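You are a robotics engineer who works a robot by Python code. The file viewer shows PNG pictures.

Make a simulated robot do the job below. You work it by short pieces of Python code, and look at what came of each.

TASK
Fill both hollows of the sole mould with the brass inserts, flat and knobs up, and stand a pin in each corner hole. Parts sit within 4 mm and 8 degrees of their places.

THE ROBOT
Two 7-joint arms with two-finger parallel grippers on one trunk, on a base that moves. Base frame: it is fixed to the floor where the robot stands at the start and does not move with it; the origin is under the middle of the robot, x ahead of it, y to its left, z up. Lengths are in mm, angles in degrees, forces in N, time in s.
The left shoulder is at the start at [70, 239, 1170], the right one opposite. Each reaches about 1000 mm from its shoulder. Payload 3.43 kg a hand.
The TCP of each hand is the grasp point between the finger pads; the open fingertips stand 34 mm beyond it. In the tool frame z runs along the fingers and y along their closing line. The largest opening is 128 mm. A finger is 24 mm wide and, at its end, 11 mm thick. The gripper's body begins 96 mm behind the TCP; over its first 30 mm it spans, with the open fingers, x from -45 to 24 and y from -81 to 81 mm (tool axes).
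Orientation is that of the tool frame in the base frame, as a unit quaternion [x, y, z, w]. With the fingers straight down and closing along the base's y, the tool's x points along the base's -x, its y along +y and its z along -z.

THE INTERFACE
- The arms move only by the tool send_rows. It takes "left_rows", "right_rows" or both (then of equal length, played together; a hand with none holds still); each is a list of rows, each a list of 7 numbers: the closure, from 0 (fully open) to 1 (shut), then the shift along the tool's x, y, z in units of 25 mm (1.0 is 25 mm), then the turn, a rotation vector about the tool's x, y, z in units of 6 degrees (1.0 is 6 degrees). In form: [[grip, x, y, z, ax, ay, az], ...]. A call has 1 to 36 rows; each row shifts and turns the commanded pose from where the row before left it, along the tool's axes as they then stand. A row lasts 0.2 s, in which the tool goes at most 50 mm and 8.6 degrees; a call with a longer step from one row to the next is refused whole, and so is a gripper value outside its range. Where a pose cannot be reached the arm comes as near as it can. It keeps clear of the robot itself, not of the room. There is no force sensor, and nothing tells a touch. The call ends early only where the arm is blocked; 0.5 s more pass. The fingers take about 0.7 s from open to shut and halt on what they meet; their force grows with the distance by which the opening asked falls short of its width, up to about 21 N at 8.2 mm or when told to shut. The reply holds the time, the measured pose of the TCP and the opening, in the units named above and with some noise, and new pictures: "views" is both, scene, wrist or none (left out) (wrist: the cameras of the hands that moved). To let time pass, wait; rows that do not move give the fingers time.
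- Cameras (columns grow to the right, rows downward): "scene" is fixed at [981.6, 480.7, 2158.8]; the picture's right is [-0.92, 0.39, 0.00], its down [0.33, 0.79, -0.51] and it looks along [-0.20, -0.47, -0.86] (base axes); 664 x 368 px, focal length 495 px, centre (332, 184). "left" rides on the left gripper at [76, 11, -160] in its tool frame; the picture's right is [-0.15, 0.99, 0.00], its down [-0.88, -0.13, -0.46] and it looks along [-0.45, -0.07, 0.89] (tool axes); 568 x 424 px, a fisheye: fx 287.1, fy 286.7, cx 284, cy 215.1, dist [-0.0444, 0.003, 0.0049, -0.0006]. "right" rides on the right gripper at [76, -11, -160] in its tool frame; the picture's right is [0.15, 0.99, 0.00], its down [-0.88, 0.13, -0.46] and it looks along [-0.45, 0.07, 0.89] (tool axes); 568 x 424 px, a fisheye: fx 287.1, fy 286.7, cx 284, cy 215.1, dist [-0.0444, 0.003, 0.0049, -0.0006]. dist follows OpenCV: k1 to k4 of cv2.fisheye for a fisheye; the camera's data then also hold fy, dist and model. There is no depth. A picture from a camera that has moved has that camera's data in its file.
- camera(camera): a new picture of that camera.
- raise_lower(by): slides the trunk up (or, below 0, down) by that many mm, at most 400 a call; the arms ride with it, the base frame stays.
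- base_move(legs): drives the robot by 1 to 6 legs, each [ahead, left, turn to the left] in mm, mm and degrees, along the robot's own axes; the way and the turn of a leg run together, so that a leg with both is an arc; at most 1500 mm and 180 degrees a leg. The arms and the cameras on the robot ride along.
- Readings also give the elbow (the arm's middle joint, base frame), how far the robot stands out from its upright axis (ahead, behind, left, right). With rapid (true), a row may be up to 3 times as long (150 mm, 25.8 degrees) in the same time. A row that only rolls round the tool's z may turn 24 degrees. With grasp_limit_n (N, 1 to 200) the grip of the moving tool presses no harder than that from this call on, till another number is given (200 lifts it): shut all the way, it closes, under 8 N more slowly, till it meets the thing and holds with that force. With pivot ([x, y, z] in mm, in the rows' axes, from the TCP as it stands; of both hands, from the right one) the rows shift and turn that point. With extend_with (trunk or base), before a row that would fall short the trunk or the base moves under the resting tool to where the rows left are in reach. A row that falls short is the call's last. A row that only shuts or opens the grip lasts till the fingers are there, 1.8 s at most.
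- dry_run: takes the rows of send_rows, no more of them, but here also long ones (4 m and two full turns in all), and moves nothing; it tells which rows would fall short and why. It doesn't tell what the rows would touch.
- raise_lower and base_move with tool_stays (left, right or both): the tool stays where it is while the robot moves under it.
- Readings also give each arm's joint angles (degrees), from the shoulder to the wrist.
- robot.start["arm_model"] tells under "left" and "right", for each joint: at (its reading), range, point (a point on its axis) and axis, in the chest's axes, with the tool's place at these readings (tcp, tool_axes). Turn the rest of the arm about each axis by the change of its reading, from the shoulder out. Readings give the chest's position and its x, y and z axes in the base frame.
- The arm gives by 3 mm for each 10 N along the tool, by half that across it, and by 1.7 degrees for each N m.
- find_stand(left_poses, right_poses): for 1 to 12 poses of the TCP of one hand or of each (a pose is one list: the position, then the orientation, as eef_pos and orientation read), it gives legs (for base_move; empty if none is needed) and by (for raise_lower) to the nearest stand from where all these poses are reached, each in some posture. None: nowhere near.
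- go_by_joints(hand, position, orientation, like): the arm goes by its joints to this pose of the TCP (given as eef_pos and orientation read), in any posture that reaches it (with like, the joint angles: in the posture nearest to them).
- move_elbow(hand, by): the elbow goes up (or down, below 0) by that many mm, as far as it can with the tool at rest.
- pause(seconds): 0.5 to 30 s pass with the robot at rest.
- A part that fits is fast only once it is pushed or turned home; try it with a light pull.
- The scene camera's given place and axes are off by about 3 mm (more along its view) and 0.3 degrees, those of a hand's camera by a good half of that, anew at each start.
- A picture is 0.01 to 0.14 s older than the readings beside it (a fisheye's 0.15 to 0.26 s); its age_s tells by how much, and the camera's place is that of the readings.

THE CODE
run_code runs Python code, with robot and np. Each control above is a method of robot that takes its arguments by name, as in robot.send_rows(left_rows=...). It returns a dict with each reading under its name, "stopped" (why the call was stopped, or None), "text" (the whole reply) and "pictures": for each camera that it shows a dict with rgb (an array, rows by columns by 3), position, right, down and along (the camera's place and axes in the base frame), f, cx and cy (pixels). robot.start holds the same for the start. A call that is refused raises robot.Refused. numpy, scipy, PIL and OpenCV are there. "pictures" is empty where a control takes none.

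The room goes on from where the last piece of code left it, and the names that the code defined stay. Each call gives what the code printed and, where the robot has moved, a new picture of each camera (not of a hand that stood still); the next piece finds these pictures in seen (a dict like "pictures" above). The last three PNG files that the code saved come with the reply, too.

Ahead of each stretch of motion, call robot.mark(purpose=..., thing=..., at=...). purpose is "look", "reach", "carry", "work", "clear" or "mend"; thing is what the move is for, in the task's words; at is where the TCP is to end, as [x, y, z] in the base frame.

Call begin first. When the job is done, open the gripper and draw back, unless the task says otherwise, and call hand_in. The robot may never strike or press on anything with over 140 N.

Request:
begin()

```text
The code runs in /workdir/runs/start0.
time_s: 0.0
left_eef_pos: [689.5, 24.8, 1120.0]
left_orientation: [0.0, 1.0, 0.001, 0.0]
left_gripper_width: 128.0
left_joint angles: [94.5, 8.0, -64.8, 66.6, 83.4, -115.4, 58.2]
left_elbow: [497.6, 270.6, 1215.6]
right_eef_pos: [403.2, -448.3, 1075.6]
right_orientation: [-0.001, 1.0, 0.001, -0.001]
right_gripper_width: 128.0
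right_joint angles: [-4.3, 114.2, 12.3, 125.9, -66.2, 81.7, -142.3]
right_elbow: [113.5, -628.2, 1349.4]
trunk travel left (down, up): [-650.0, 290.0]
robot x, y, heading: [-3.3, 0.3, -0.0]
stands out: [746.0, 299.0, 353.0, 717.0]
chest position: [4.6, -2.2, 1169.0]
chest axes: [[1.0, 0.0, -0.0037], [0.0, 1.0, 0.0018], [0.0037, -0.0018, 1.0]]
at 0 s; pictures: scene, right, left
```

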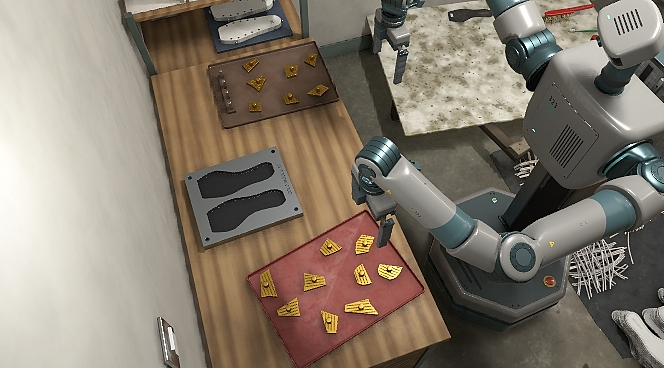

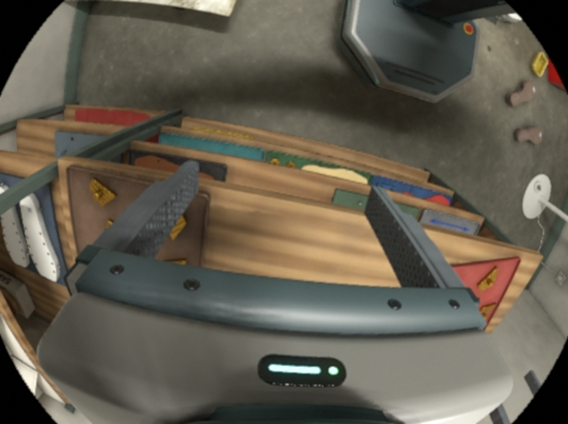

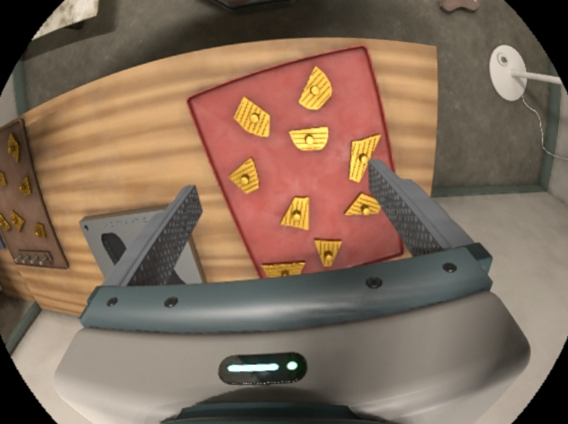

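```python
import cv2, os
from PIL import Image
print(robot.start.keys())
for k,v in robot.start.items():
    if k not in('pictures','text'): print(k,v)
for c,p in robot.start['pictures'].items():
    print(c,{k:(v if k!='rgb' else v.shape) for k,v in p.items()})
def up(rgb,box,s,name):
    x0,y0,x1,y1=box
    im=cv2.resize(np.ascontiguousarray(rgb[y0:y1,x0:x1]),None,fx=s,fy=s,interpolation=cv2.INTER_CUBIC)
    Image.fromarray(im).save(name)
P0=robot.start['pictures']
up(P0['scene']['rgb'],(170,135,320,260),7,'a.png')
up(P0['scene']['rgb'],(200,35,350,135),7,'b.png')
up(P0['scene']['rgb'],(235,200,435,368),5,'c.png')
print(os.getcwd(),os.listdir('.'))
```

```text
dict_keys(['stopped', 'text', 'time_s', 'left_eef_pos', 'left_orientation', 'left_gripper_width', 'left_joint angles', 'left_elbow', 'right_eef_pos', 'right_orientation', 'right_gripper_width', 'right_joint angles', 'right_elbow', 'trunk travel left (down, up)', 'robot x, y, heading', 'stands out', 'chest position', 'chest axes', 'pictures', 'arm_model'])
stopped None
time_s 0.0
left_eef_pos [689.5, 24.8, 1120.0]
left_orientation [0.0, 1.0, 0.001, 0.0]
left_gripper_width 128.0
left_joint angles [94.5, 8.0, -64.8, 66.6, 83.4, -115.4, 58.2]
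left_elbow [497.6, 270.6, 1215.6]
right_eef_pos [403.2, -448.3, 1075.6]
right_orientation [-0.001, 1.0, 0.001, -0.001]
right_gripper_width 128.0
right_joint angles [-4.3, 114.2, 12.3, 125.9, -66.2, 81.7, -142.3]
right_elbow [113.5, -628.2, 1349.4]
trunk travel left (down, up) [-650.0, 290.0]
robot x, y, heading [-3.3, 0.3, -0.0]
stands out [746.0, 299.0, 353.0, 717.0]
chest position [4.6, -2.2, 1169.0]
chest axes [[1.0, 0.0, -0.0037], [0.0, 1.0, 0.0018], [0.0037, -0.0018, 1.0]]
arm_model {'left': {'at': [94.48, 7.98, -64.77, 66.62, 83.44, -115.35, 58.19], 'range': [[-66.0, 170.0], [-23.0, 147.0], [-147.0, 147.0], [2.0, 144.0], [-164.0, 164.0], [-115.0, 115.0], [-172.0, 172.0]], 'point': [[65.7, 165.4, 0.3], [65.7, 241.5, 0.2], [192.6, 259.4, 10.6], [491.5, 271.8, 49.0], [571.0, 205.0, 92.4], [679.6, 29.6, 191.5], [679.9, 29.4, 136.5]], 'axis': [[0.0, -1.0, 0.0018], [-0.0818, 0.0018, 0.9966], [-0.987, -0.1389, -0.0808], [0.133, -0.4238, -0.896], [-0.4745, 0.7665, -0.4329], [-0.8493, -0.5279, -0.0039], [-0.0061, 0.0024, 1.0]], 'slides': [False, False, False, False, False, False, False], 'tcp': [681.0, 29.0, -44.5], 'tool_axes': [[-1.0, -0.001, -0.0061], [-0.001, 1.0, -0.0024], [0.0061, -0.0024, -1.0]]}, 'right': {'at': [-4.32, 114.2, 12.3, 125.94, -66.16, 81.7, -142.28], 'range': [[-66.0, 170.0], [-23.0, 147.0], [-147.0, 147.0], [2.0, 144.0], [-164.0, 164.0], [-115.0, 115.0], [-172.0, 172.0]], 'point': [[65.7, -161.2, 0.9], [65.7, -237.4, 1.0], [69.5, -354.5, 53.8], [110.5, -625.0, 180.9], [214.6, -582.1, 179.0], [393.8, -443.5, 146.7], [394.2, -443.6, 91.7]], 'axis': [[0.0, -1.0, 0.0018], [-0.9974, 0.0001, 0.0716], [0.0294, -0.9114, 0.4105], [-0.1486, 0.4021, 0.9035], [0.783, 0.6058, -0.1409], [-0.6125, 0.7905, -0.0051], [0.006, -0.0018, -1.0]], 'slides': [False, False, False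, False, False, False, False], 'tcp': [395.2, -443.9, -89.3], 'tool_axes': [[-1.0, -0.0009, -0.006], [-0.0009, 1.0, -0.0018], [0.006, -0.0018, -1.0]]}}
scene {'position': array([ 981.6,  480.7, 2158.8]), 'right': array([-0.9222,  0.3867,  0.    ]), 'down': array([ 0.3319,  0.7915, -0.5132]), 'along': array([-0.1985, -0.4733, -0.8582]), 'f': 494.8, 'cx': 332.0, 'cy': 184.0, 'age_s': 0.075, 'rgb': (368, 664, 3)}
right {'position': array([ 328.2, -460. , 1235.4]), 'right': array([-0.1477,  0.989 ,  0.0017]), 'down': array([0.8817, 0.131 , 0.4531]), 'along': array([ 0.4479,  0.0684, -0.8914]), 'f': 287.1, 'cx': 284.0, 'cy': 215.1, 'fy': 286.7, 'dist': array([-0.0444,  0.003 ,  0.0049, -0.0006]), 'model': 'fisheye', 'age_s': 0.189, 'rgb': (424, 568, 3)}
left {'position': array([ 613.6,   36.8, 1281.3]), 'right': array([0.1449, 0.9895, 0.0012]), 'down': array([ 0.8803, -0.1294,  0.4563]), 'along': array([ 0.4516, -0.0651, -0.8898]), 'f': 287.1, 'cx': 284.0, 'cy': 215.1, 'fy': 286.7, 'dist': array([-0.0444,  0.003 ,  0.0049, -0.0006]), 'model': 'fisheye', 'age_s': 0.245, 'rgb': (424, 568, 3)}
/workdir/runs/start0 ['now.json', '.link', '.new', 'a.png', '.mark', 'c.png', '.shown', 'printed.txt', 'pics', 'b.png']
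at 0 s; pictures: a.png, b.png, c.png
```

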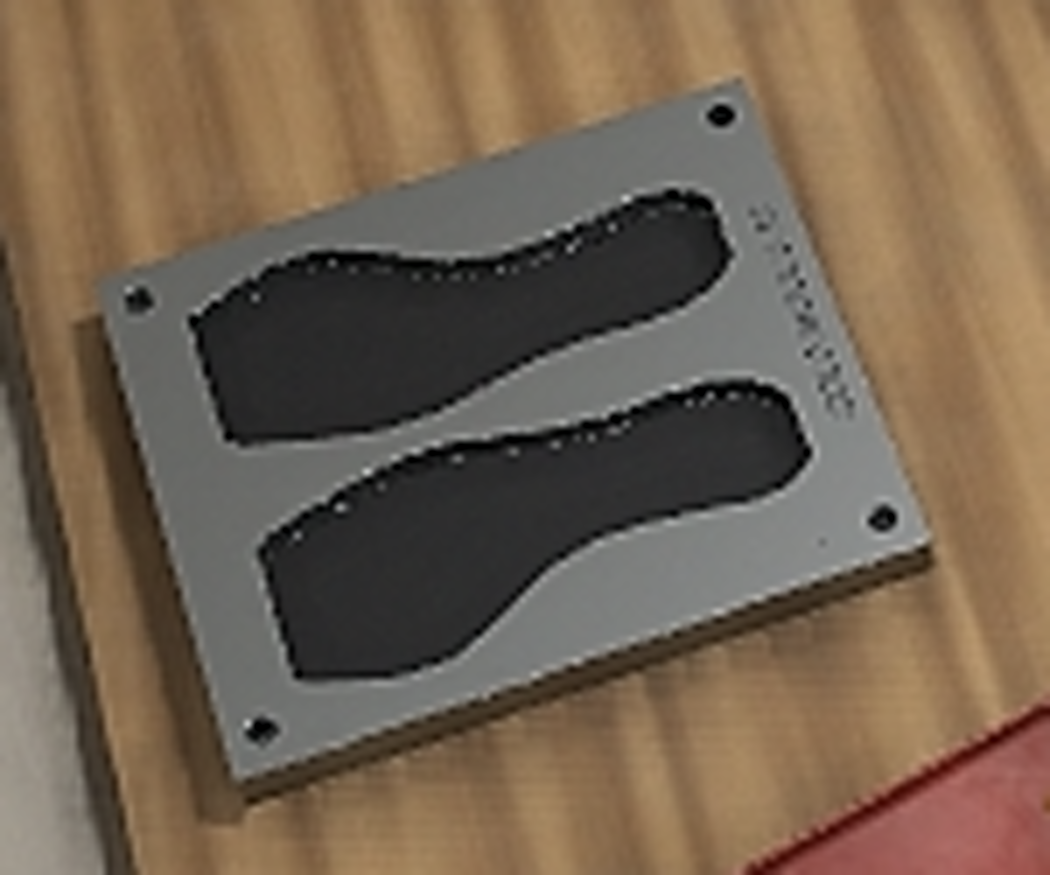

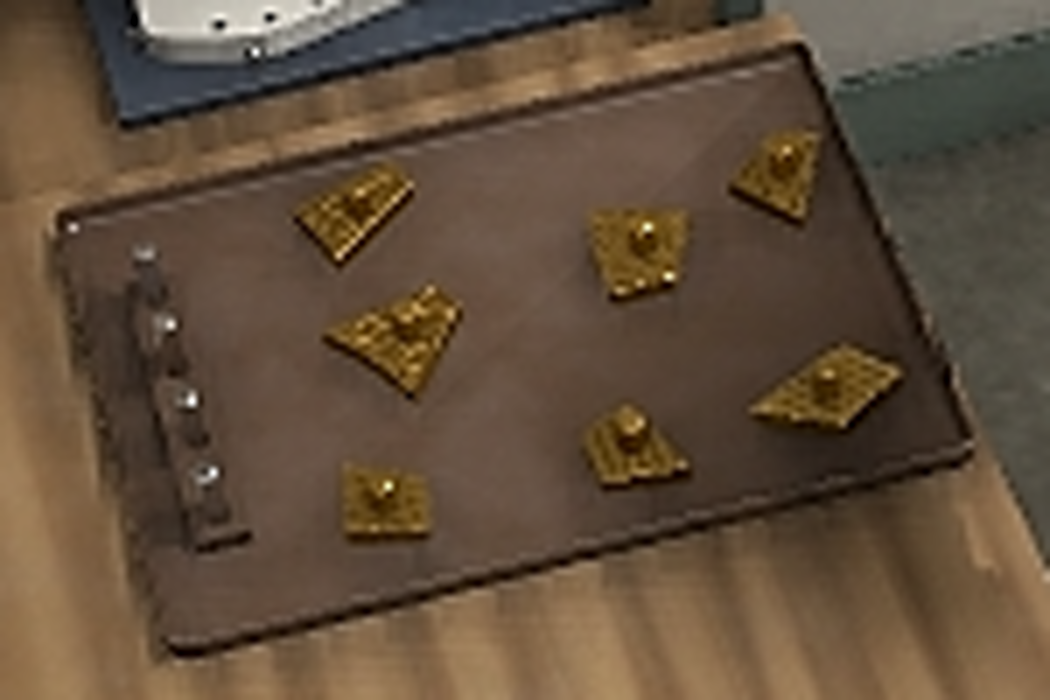

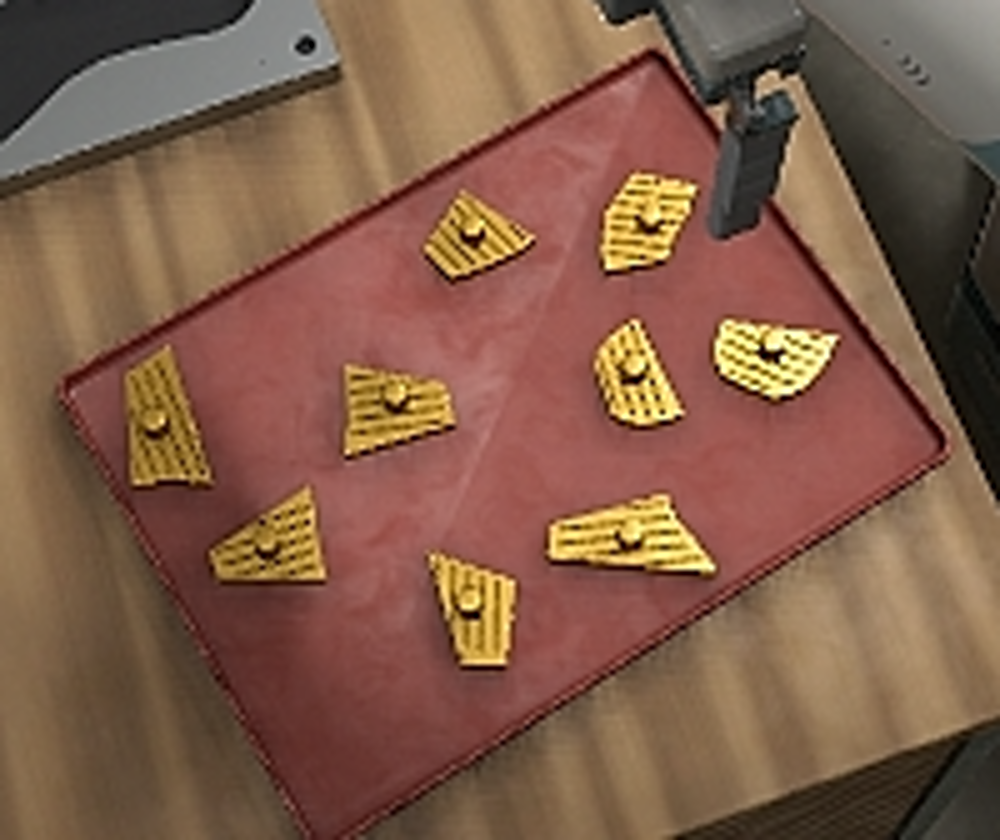

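```python
from scipy.spatial.transform import Rotation as Rot
from scipy.optimize import least_squares
def camR(p): 
    R=np.array([p['right'],p['down'],p['along']],float)
    u,s,vt=np.linalg.svd(R); return u@vt
def proj(p,X):
    X=np.asarray(X,float); c=(X-p['position'])@camR(p).T
    if p.get('model')=='fisheye':
        r=np.hypot(c[...,0],c[...,1]); th=np.arctan2(r,c[...,2]); k=p['dist']
        td=th*(1+k[0]*th**2+k[1]*th**4+k[2]*th**6+k[3]*th**8); s=td/np.maximum(r,1e-9)
        return np.stack([p['f']*c[...,0]*s+p['cx'],p['fy']*c[...,1]*s+p['cy']],-1)
    return np.stack([p['f']*c[...,0]/c[...,2]+p['cx'],p['f']*c[...,1]/c[...,2]+p['cy']],-1)
def ray(p,uv):
    uv=np.asarray(uv,float)
    if p.get('model')=='fisheye':
        a=(uv[...,0]-p['cx'])/p['f']; b=(uv[...,1]-p['cy'])/p['fy']; td=np.hypot(a,b); th=td.copy(); k=p['dist']
        for i in range(12):
            th=th-(th*(1+k[0]*th**2+k[1]*th**4+k[2]*th**6+k[3]*th**8)-td)/(1+3*k[0]*th**2+5*k[1]*th**4+7*k[2]*th**6+9*k[3]*th**8)
        s=np.sin(th)/np.maximum(td,1e-9); c=np.stack([a*s,b*s,np.cos(th)],-1)
    else:
        c=np.stack([(uv[...,0]-p['cx'])/p['f'],(uv[...,1]-p['cy'])/p['f'],np.ones(uv.shape[:-1])],-1); c/=np.linalg.norm(c,axis=-1,keepdims=True)
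    return c@camR(p)
def onz(p,uv,z):
    d=ray(p,uv); t=(z-p['position'][2])/d[...,2]; return p['position']+d*t[...,None]
def tri(obs):
    A=np.zeros((3,3));b=np.zeros(3)
    for p,uv in obs:
        d=ray(p,uv);M=np.eye(3)-np.outer(d,d);A+=M;b+=M@p['position']
    X=np.linalg.solve(A,b); return X,[np.round(proj(p,X)-uv,1) for p,uv in obs]
def ortho(p,z,x0,x1,y0,y1,s=2,rgb=None):
    # picture: right = -y ... up = +x  (as seen from the robot)
    xs=x1-(np.arange(int((x1-x0)*s))+.5)/s; ys=y1-(np.arange(int((y1-y0)*s))+.5)/s
    Y,X=np.meshgrid(ys,xs); uv=proj(p,np.stack([X,Y,np.full_like(X,z)],-1)).astype(np.float32)
    return cv2.remap(p['rgb'] if rgb is None else rgb,uv[...,0],uv[...,1],cv2.INTER_CUBIC)
def save(im,n): Image.fromarray(np.clip(im,0,255).astype(np.uint8)).save(n)
up(P0['left']['rgb'],(180,35,420,290),4,'a.png')
up(P0['left']['rgb'],(0,100,220,310),4,'b.png')
up(P0['right']['rgb'],(50,140,250,290),5,'c.png')
print(os.listdir('pics'))
```

```text
['001_scene.png', '001_right.png', '000_scene.png', '000_left.json', '001_right.json', '000_left.png', '000_scene.json', '000_right.png', '001_left.png', '001_left.json', '001_scene.json', '000_right.json']
at 0 s; pictures: a.png, b.png, c.png
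```

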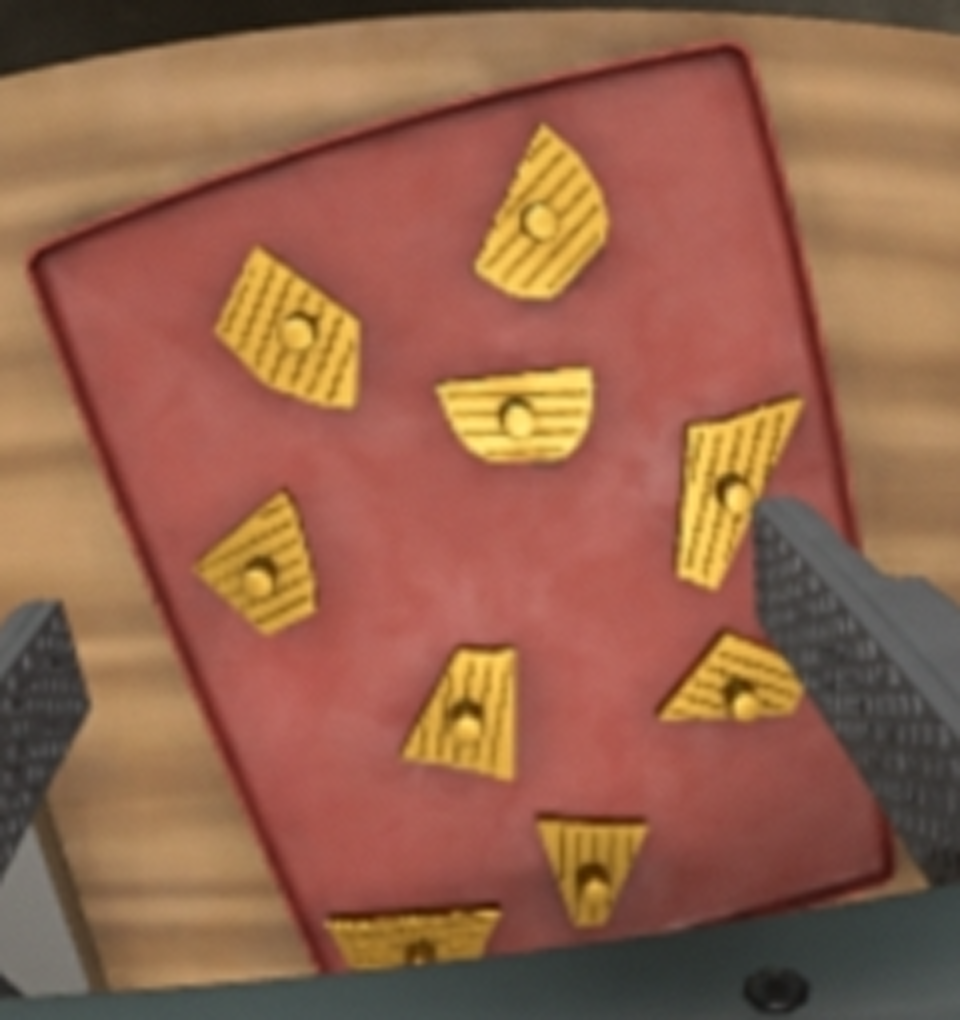

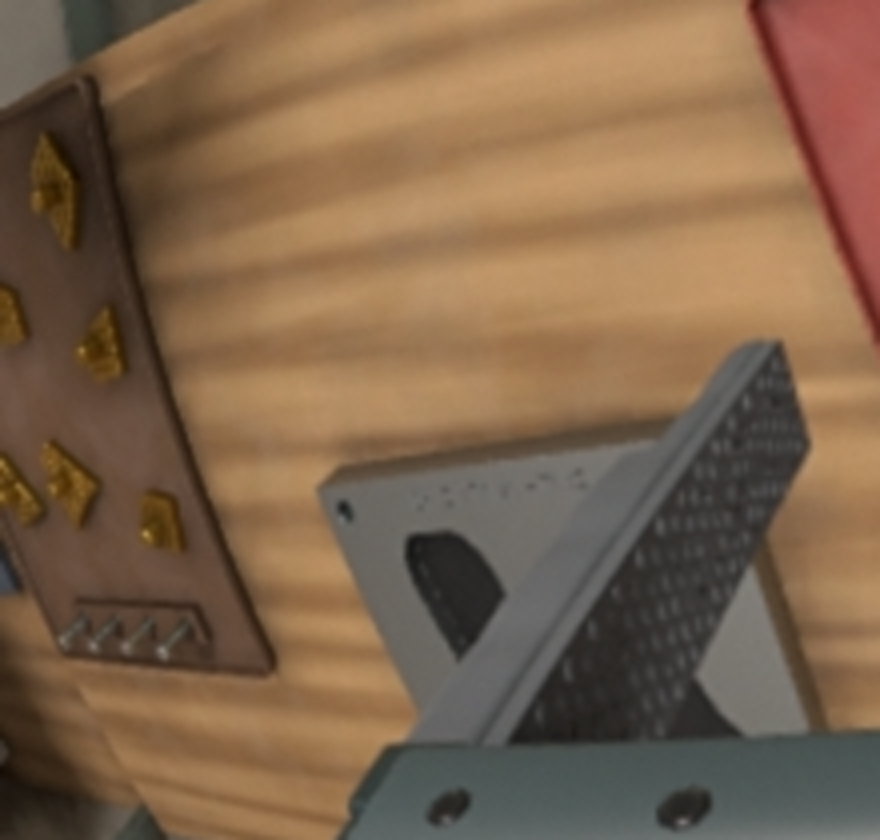

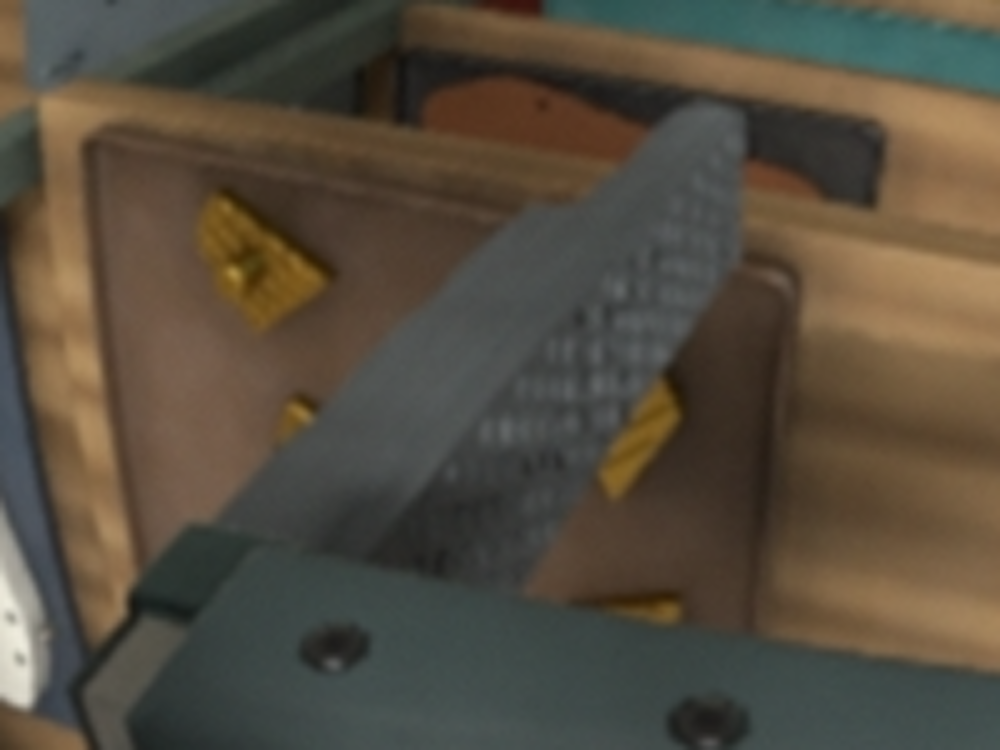

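```python
def avgcam(c,n=8):
    ps=[robot.camera(camera=c) for i in range(n)]
    p=dict(ps[-1]['pictures'][c]); p['rgb']=np.mean([q['pictures'][c]['rgb'].astype(np.float32) for q in ps],0)
    for k in('position','right','down','along'): p[k]=np.mean([q['pictures'][c][k] for q in ps],0)
    p['_std']=np.std([q['pictures'][c]['position'] for q in ps],0)
    return p,ps
S0,ps=avgcam('scene',12); print(ps[-1].keys(), ps[-1]['text'])
L0,_=avgcam('left');R0,_=avgcam('right')
print(L0['_std'])
sc=lambda U,V:np.array([235+U/5,200+V/5])
lf=lambda U,V:np.array([180+U/4,35+V/4])
for a,b in [((473,230),(258,580)),((649,215),(297,333)),((632,365),(516,421)),((771,341),(538,221)),((628,534),(735,497)),((396,393),(466,728)),((266,543),(594,893)),((469,598),(743,707))]:
    print(tri([(S0,sc(*a)),(L0,lf(*b))]))
print('corners')
for a,b in [((345,456),(513,781)),((346,364),(402,757)),((716,575),(803,398)),((838,335),(543,124)),((463,190),(193,570))]:
    print(tri([(S0,sc(*a)),(L0,lf(*b))]))
print('hole',tri([(S0,np.array([170+721/7,135+115/7])),(L0,np.array([345/4,100+511/4]))]))
```

```text
dict_keys(['stopped', 'text', 'taken', 'pictures']) taken
[0.00000000e+00 7.10542736e-15 0.00000000e+00]
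(array([763.58570766, -52.08231924, 844.62002255]), [array([0.7, 0.7]), array([-1.4,  1. ])])
(array([666.52236166, -18.28226292, 851.30639157]), [array([1.2, 0.7]), array([-1.8,  1.9])])
(array([712.9685438 ,  59.2630554 , 850.04198544]), [array([1.1, 0.5]), array([-1.4,  1.6])])
(array([636.39157759,  77.34068765, 855.17861624]), [array([1.1, 0.2]), array([-1. ,  1.7])])
(array([754.27170497, 144.41323776, 848.43833122]), [array([1. , 0.4]), array([-1.1,  1.4])])
(array([841.03646729,  23.36657245, 849.40448092]), [array([0.7, 0.7]), array([-1.2,  1. ])])
(array([936.7358947 ,  73.08894644, 848.0020672 ]), [array([0.4, 0.4]), array([-0.7,  0.5])])
(array([847.25764139, 143.98401004, 852.00167049]), [array([0.8, 0.5]), array([-1.,  1.])])
corners
(array([878.87275132,  40.80230959, 834.21463938]), [array([0.7, 0.6]), array([-1.1,  0.9])])
(array([859.08506333,  -7.65736483, 835.08993982]), [array([0.8, 0.9]), array([-1.5,  1.1])])
(array([718.03693424, 179.64999707, 837.23471724]), [array([0.9, 0.2]), array([-0.8,  1.3])])
(array([598.74977255,  85.66178254, 847.89729513]), [array([0.8, 0.1]), array([-0.6,  1.3])])
(array([757.82153541, -80.71053441, 835.84943617]), [array([0.7, 0.9]), array([-1.7,  1.1])])
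hole (array([ 805.87406717, -432.55923436,  838.10771255]), [array([-0.1,  0.6]), array([-0.8, -0. ])])
at 0 s; pictures: none, as the robot has not moved
```

```python
save(ortho(S0,838,560,1060,-150,260,2.2),'a.png')
save(ortho(S0,838,480,1060,-1000,-550,2),'b.png')
save(ortho(S0,845,720,1140,-500,-120,2.5),'c.png')
```

```text
at 0 s; pictures: a.png, b.png, c.png
```

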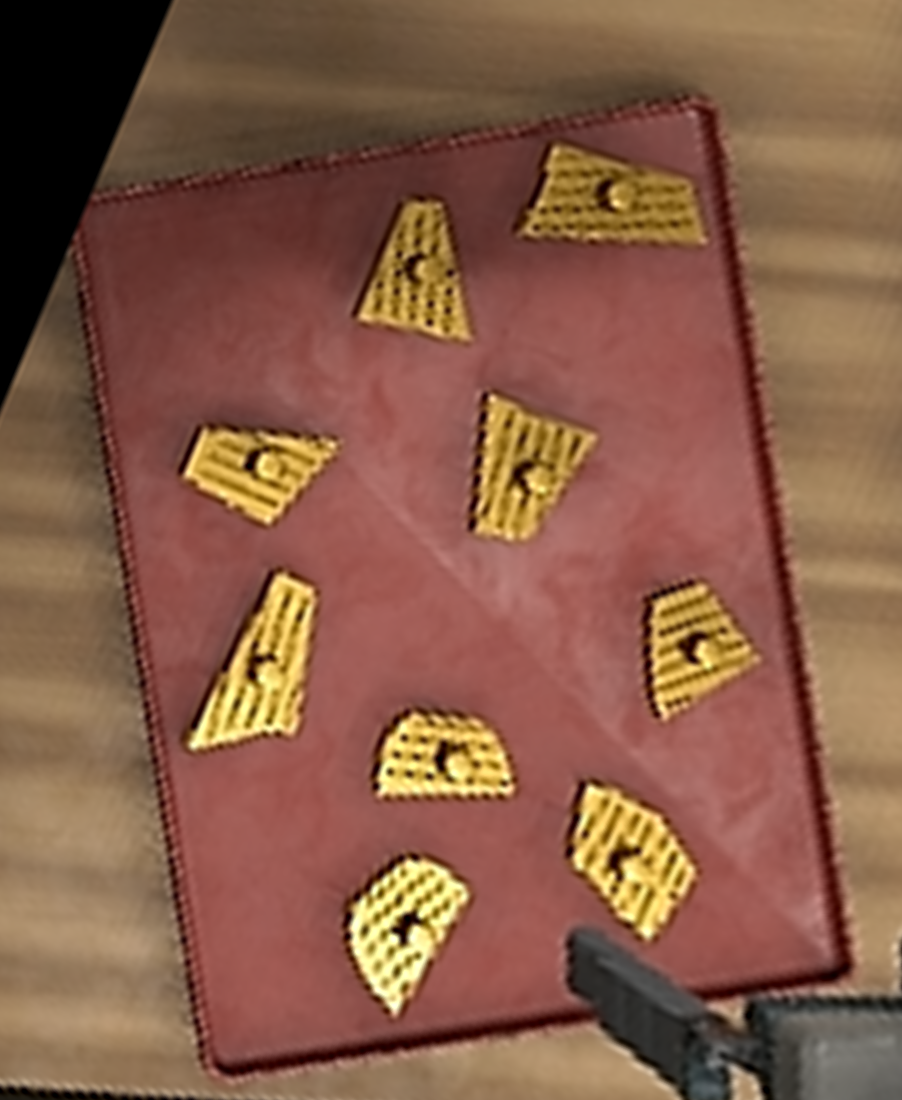

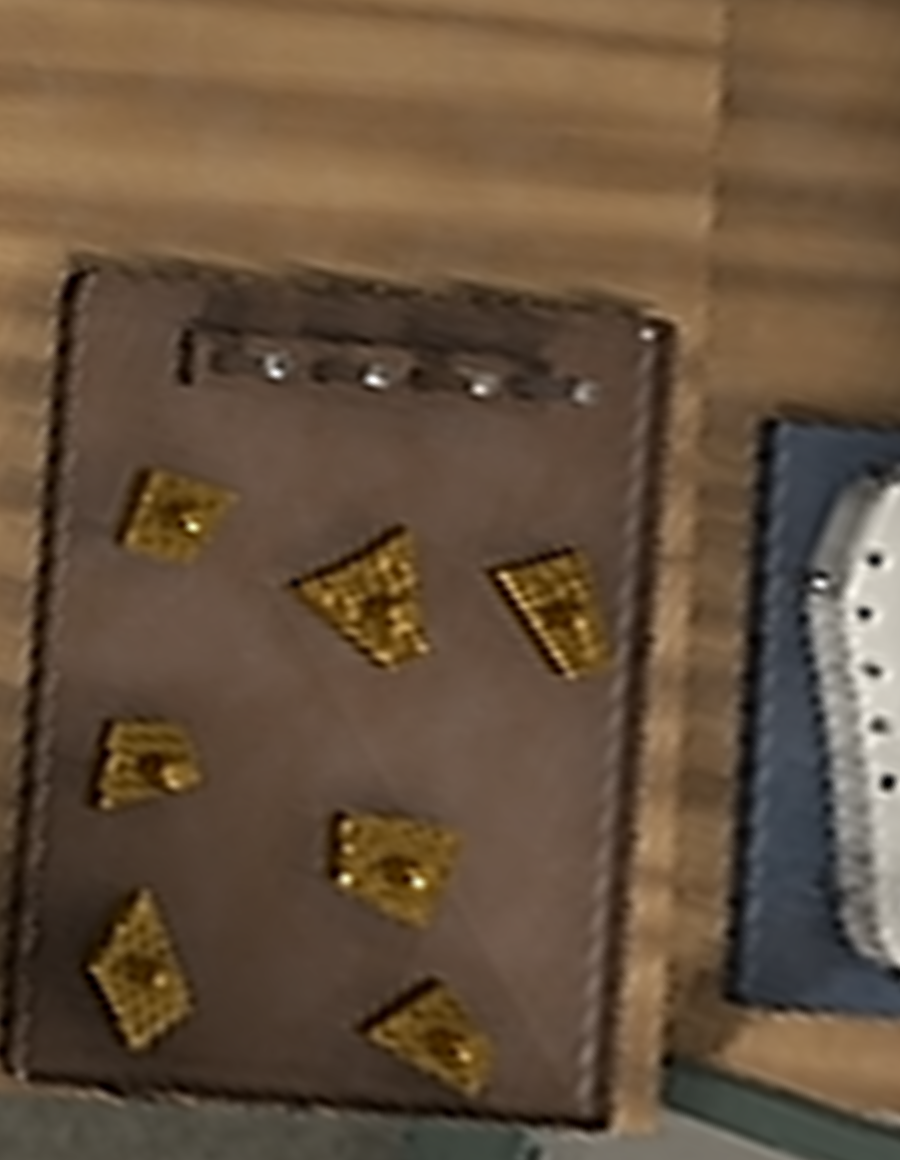

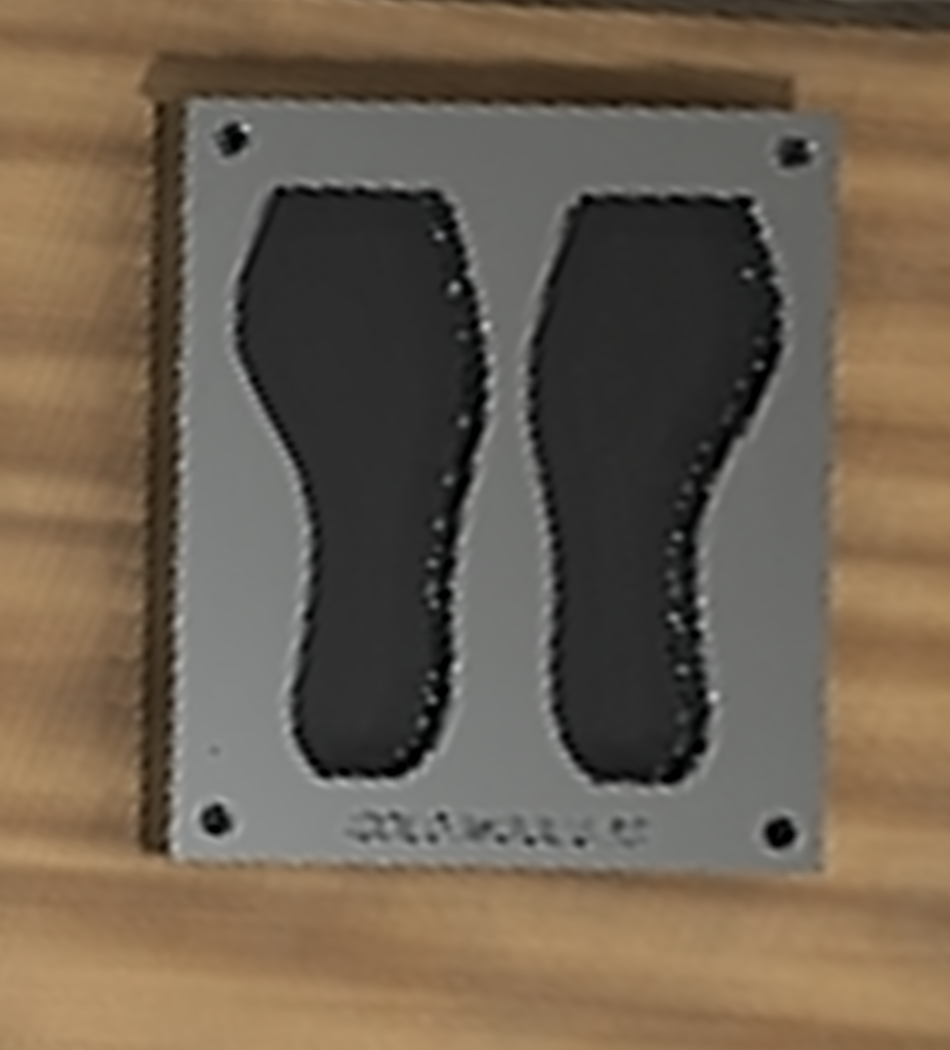

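```python
save(ortho(S0,828,200,1300,-1300,400,0.8),'a.png')
up(S0['rgb'].astype(np.uint8),(330,130,664,368),3,'b.png')
up(R0['rgb'].astype(np.uint8),(0,0,568,424),2,'c.png')
def qdown(yaw):
    return (Rot.from_euler('z',yaw,degrees=True)*Rot.from_quat([0,1,0,0])).as_quat().tolist()
for h in('left_poses','right_poses'):
  for P in ([1062,-210,880],[1055,-435,880],[1020,-260,875],[950,-850,875],[970,-20,870]):
    r=robot.find_stand(**{h:[P+qdown(0)]}); print(h,P,r['text'])
```

```text
left_poses [1062, -210, 880] legs: [[225.0, -150.0, 0.0], [0.0, 0.0, -60.0]]
by: 0.0
left_poses [1055, -435, 880] legs: [[225.0, -300.0, 0.0], [0.0, 0.0, -60.0]]
by: 0.0
left_poses [1020, -260, 875] legs: [[225.0, -75.0, 0.0], [0.0, 0.0, -60.0]]
by: 0.0
left_poses [950, -850, 875] legs: [[225.0, -375.0, 0.0], [0.0, 0.0, -90.0]]
by: 0.0
left_poses [970, -20, 870] legs: [[225.0, 0.0, 0.0], [0.0, 0.0, -30.0]]
by: 0.0
right_poses [1062, -210, 880] legs: [[225.0, -75.0, 0.0], [0.0, 0.0, 60.0]]
by: 0.0
right_poses [1055, -435, 880] legs: [[225.0, -225.0, 0.0], [0.0, 0.0, 60.0]]
by: 0.0
right_poses [1020, -260, 875] legs: [[225.0, -75.0, 0.0], [0.0, 0.0, 30.0]]
by: 0.0
right_poses [950, -850, 875] legs: [[225.0, -375.0, 0.0], [0.0, 0.0, 30.0]]
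by: 0.0
right_poses [970, -20, 870] legs: [[225.0, 150.0, 0.0], [0.0, 0.0, 15.0]]
by: 0.0
at 0 s; pictures: scene, a.png, b.png, c.png
```

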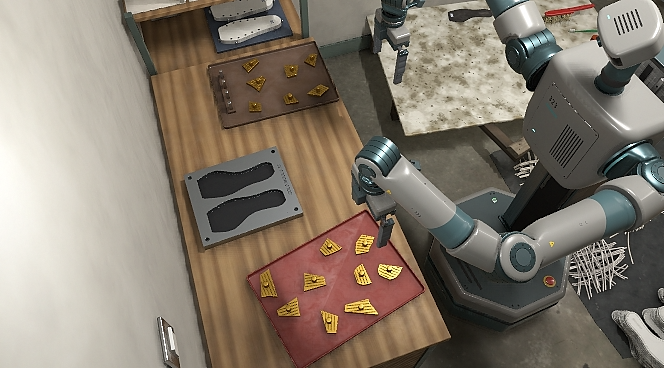

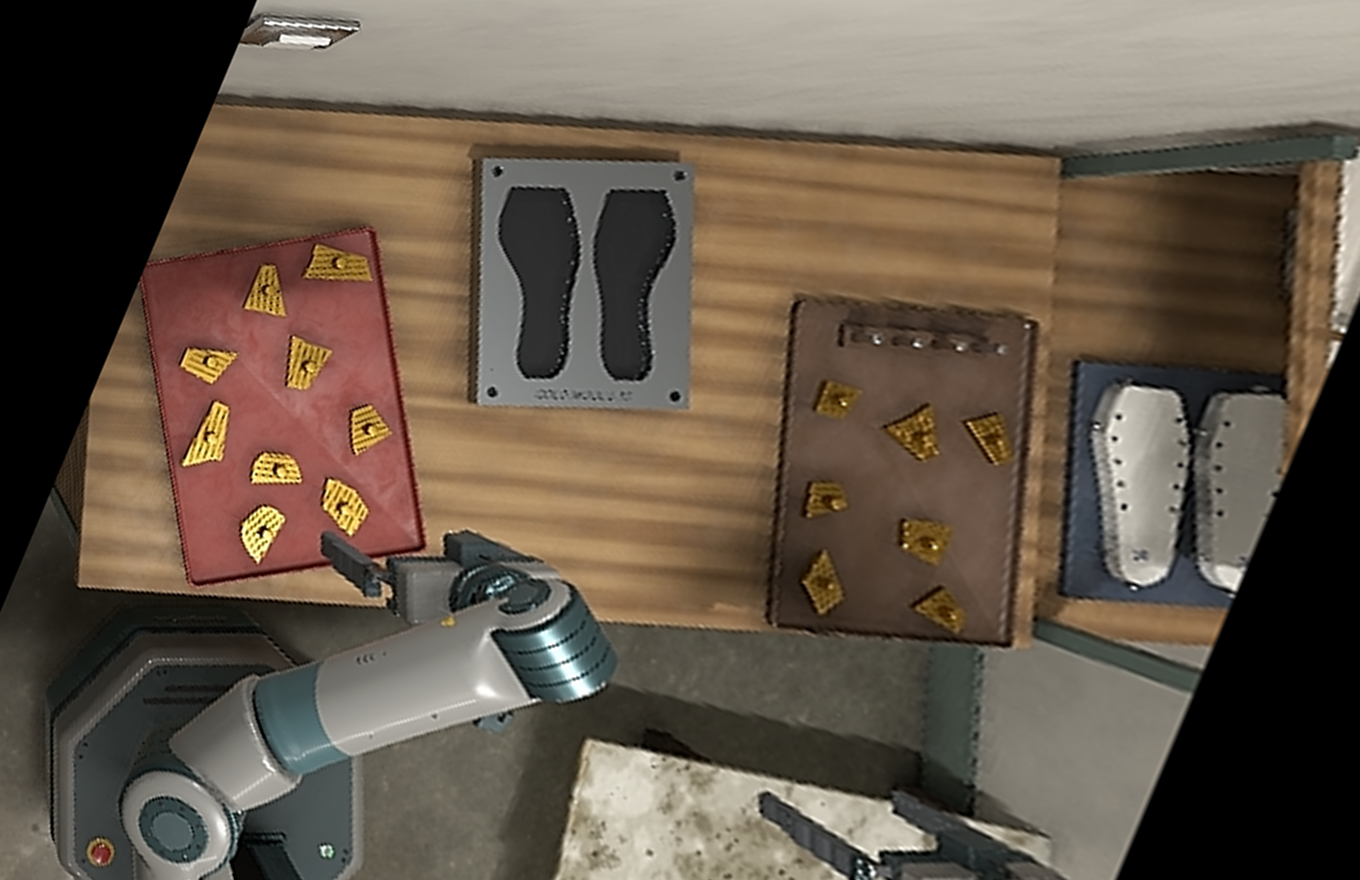

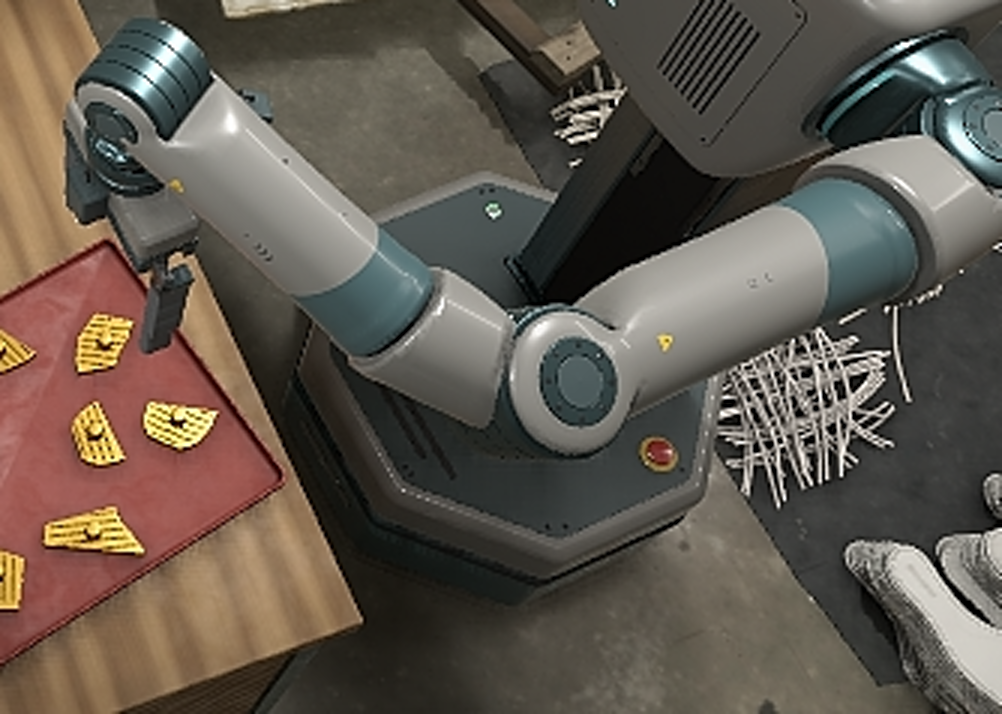

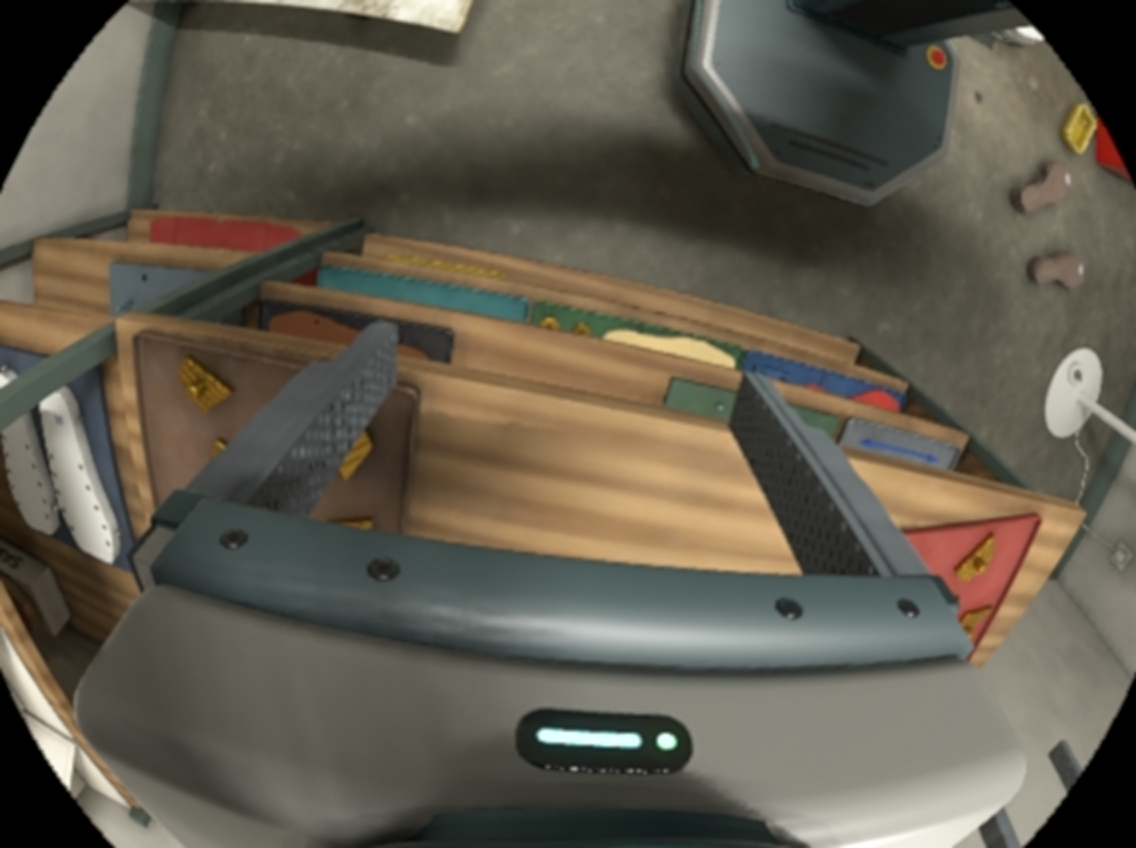

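```python
rr=lambda U,V:np.array([U/2,V/2])
print('side table corner',tri([(S0,np.array([406,135.])),(R0,rr(460,31))]))
print('estop',tri([(S0,np.array([330+657/3,130+453/3])),(R0,rr(937,57))]))
print('bench L corner',tri([(S0,np.array([330+361/3,130+622/3])),(R0,rr(1085,511))]))
print('bench L corner',tri([(S0,np.array([330+361/3,130+622/3])),(L0,np.array([437,45.]))]))
a=ortho(R0,230,-400,700,-700,600,0.7); b=ortho(S0,230,-400,700,-700,600,0.7)
save(np.hstack([a,b]),'a.png')
a=ortho(R0,20,-400,800,-1300,600,0.6); b=ortho(S0,20,-400,800,-1300,600,0.6)
save(np.vstack([a,b]),'b.png')
up(S0['rgb'].astype(np.uint8),(100,0,440,140),4,'c.png')
```

```text
side table corner (array([ 114.24376111, -672.30908691,  270.52411999]), [array([0.9, 0.1]), array([-0.8,  0.9])])
estop (array([-77.87449895, 188.91478605, 274.28735657]), [array([ 0.5, -0.2]), array([-0.2,  0.4])])
bench L corner (array([561.0038303 , 302.8485956 , 815.34840004]), [array([ 1.2, -0. ]), array([-0.8,  0.7])])
bench L corner (array([564.568928  , 304.41444632, 829.53010961]), [array([ 1.4, -0.3]), array([-0.5,  1.9])])
at 0 s; pictures: a.png, b.png, c.png
```

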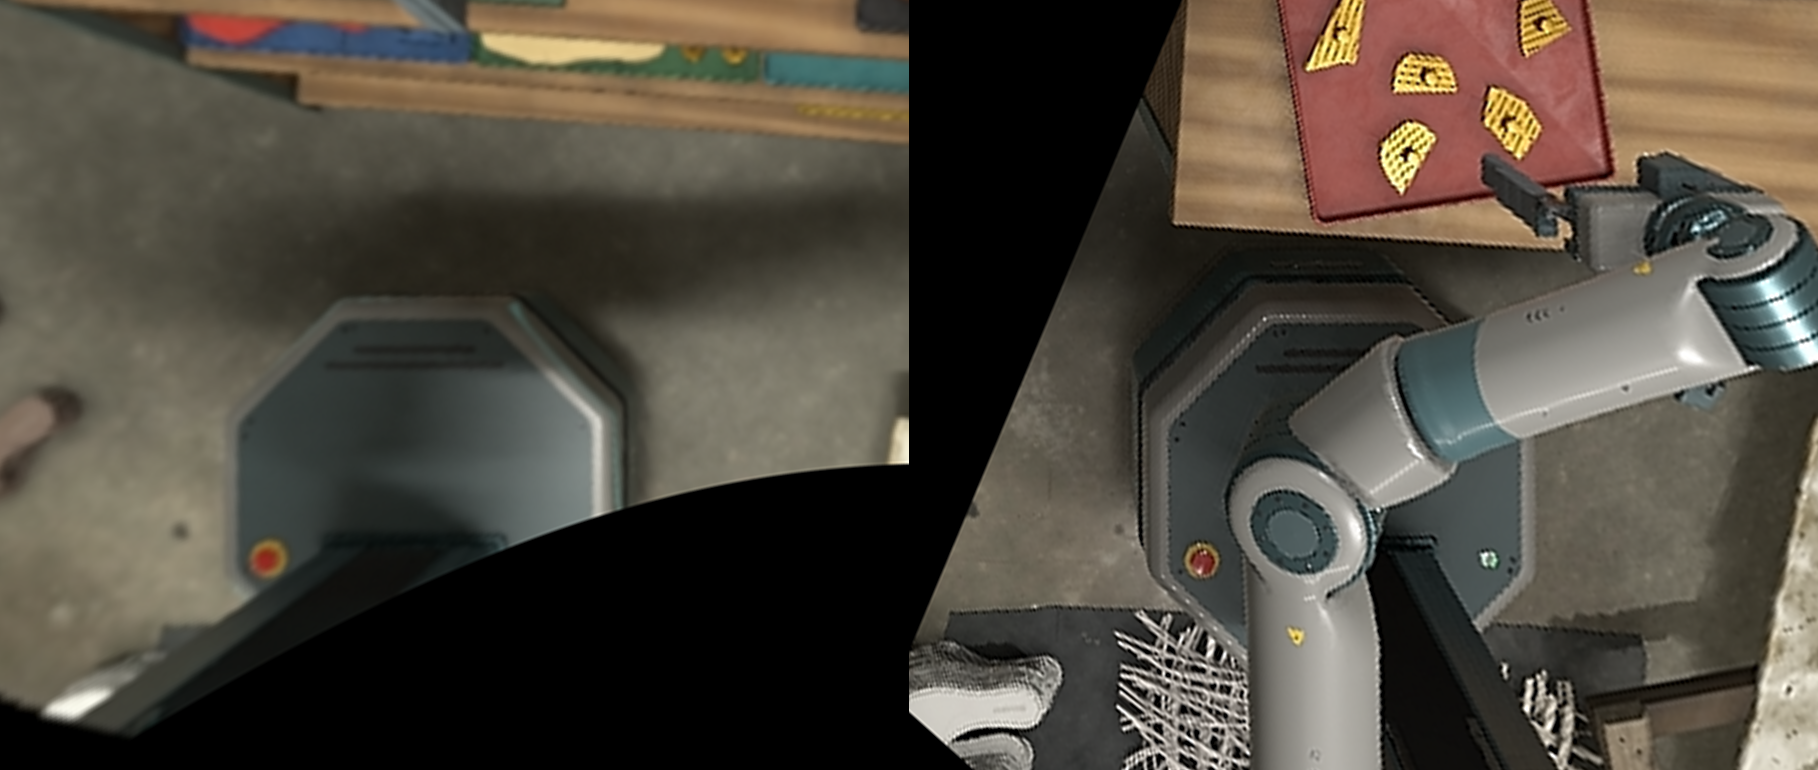

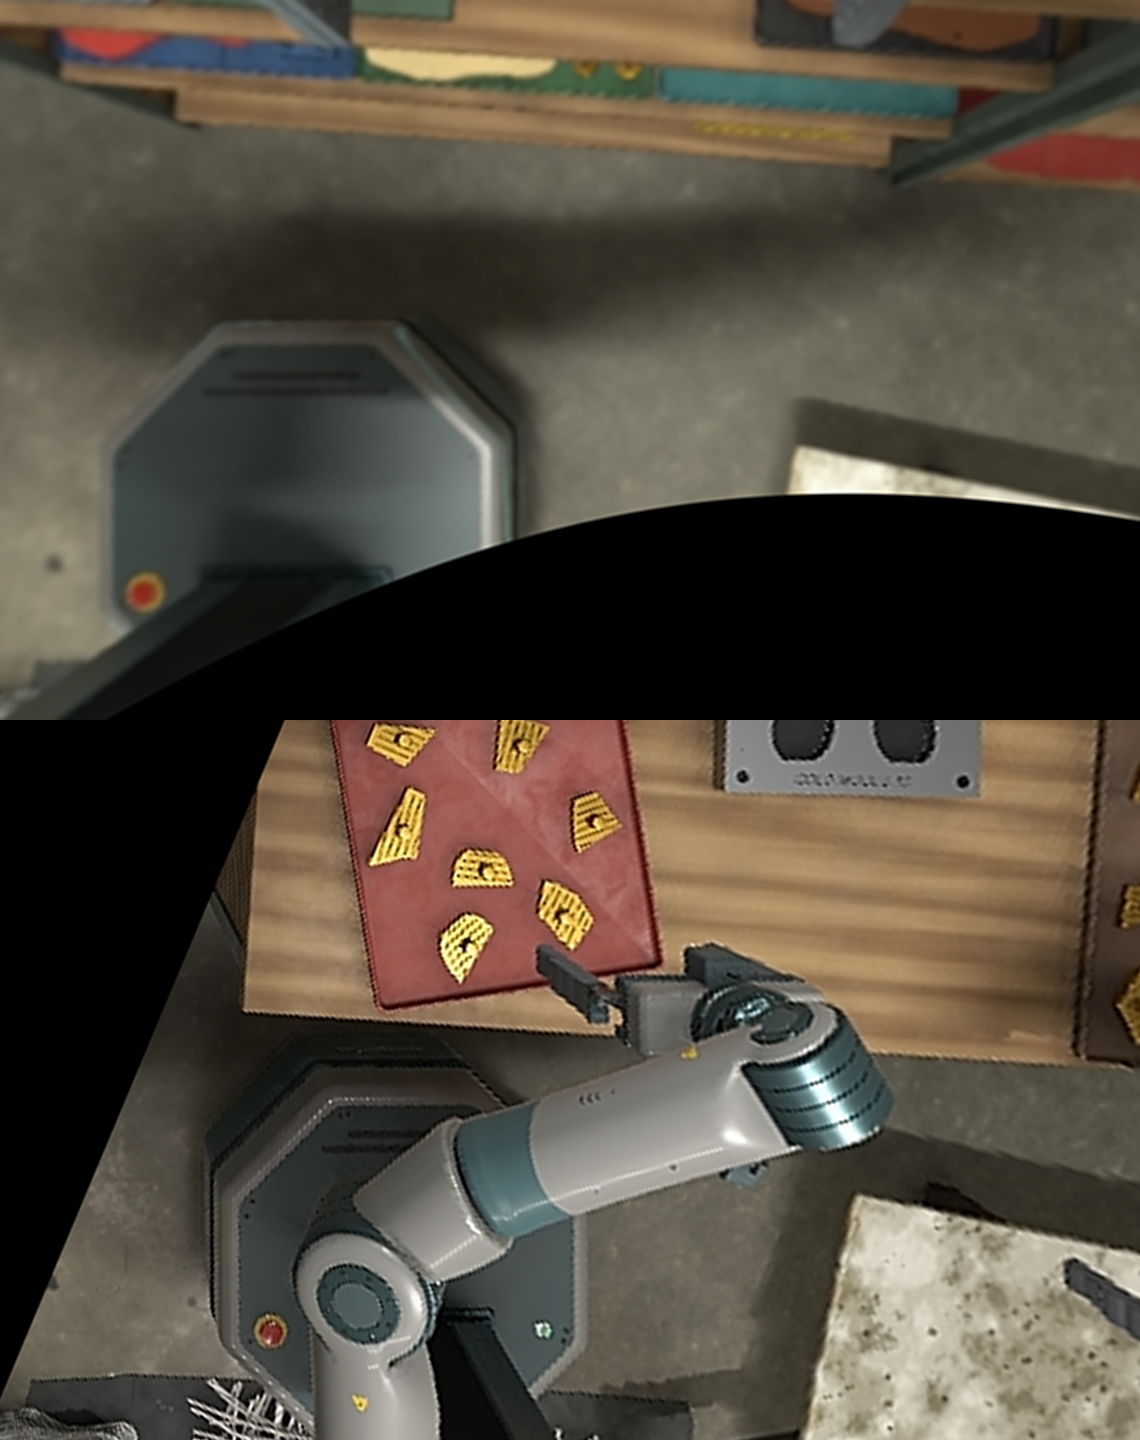

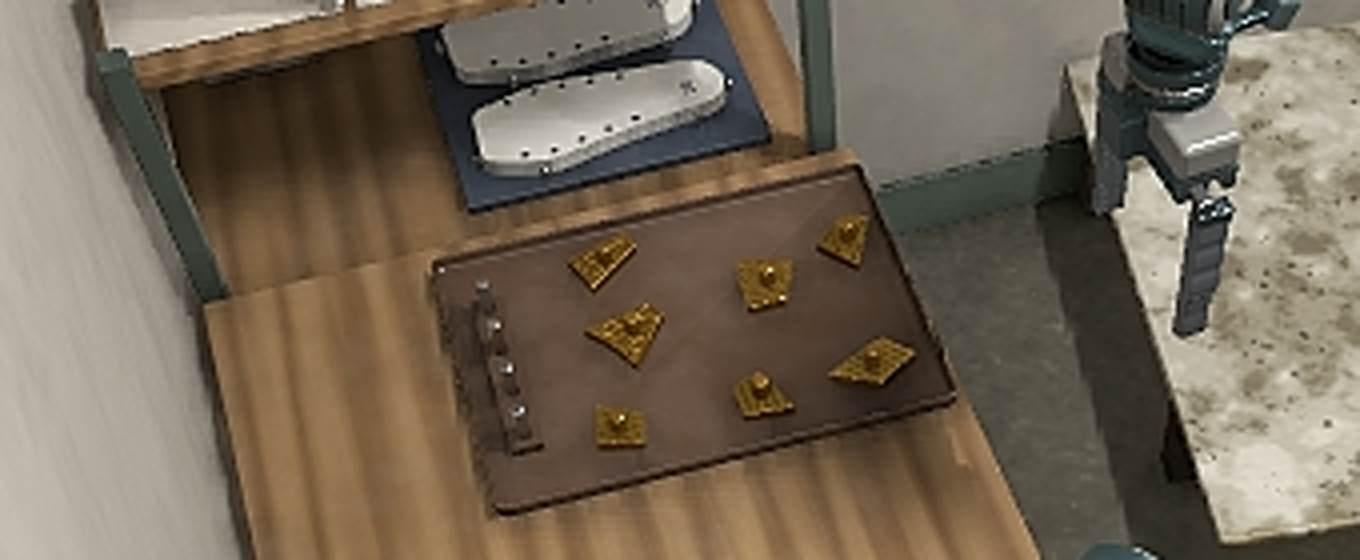

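```python
def o2w(U,V,x1,y1,s): return np.stack([x1-(np.asarray(V)+.5)/s,y1-(np.asarray(U)+.5)/s],-1)
def yellow(im):
    im=np.maximum(im.astype(np.float32),1); return (im[...,1]-im[...,2])/(im[...,1]+im[...,2]+10)
a=ortho(L0,834,560,1060,-150,260,2.2); b=ortho(S0,834,560,1060,-150,260,2.2)
save(np.hstack([a,np.dstack([yellow(b)*500]*3)]),'a.png')
c=ortho(S0,834,490,930,-900,-560,3)
save(np.hstack([c*1.5,np.dstack([yellow(c)*300]*3)]),'b.png')
```

```text
at 0 s; pictures: a.png
```

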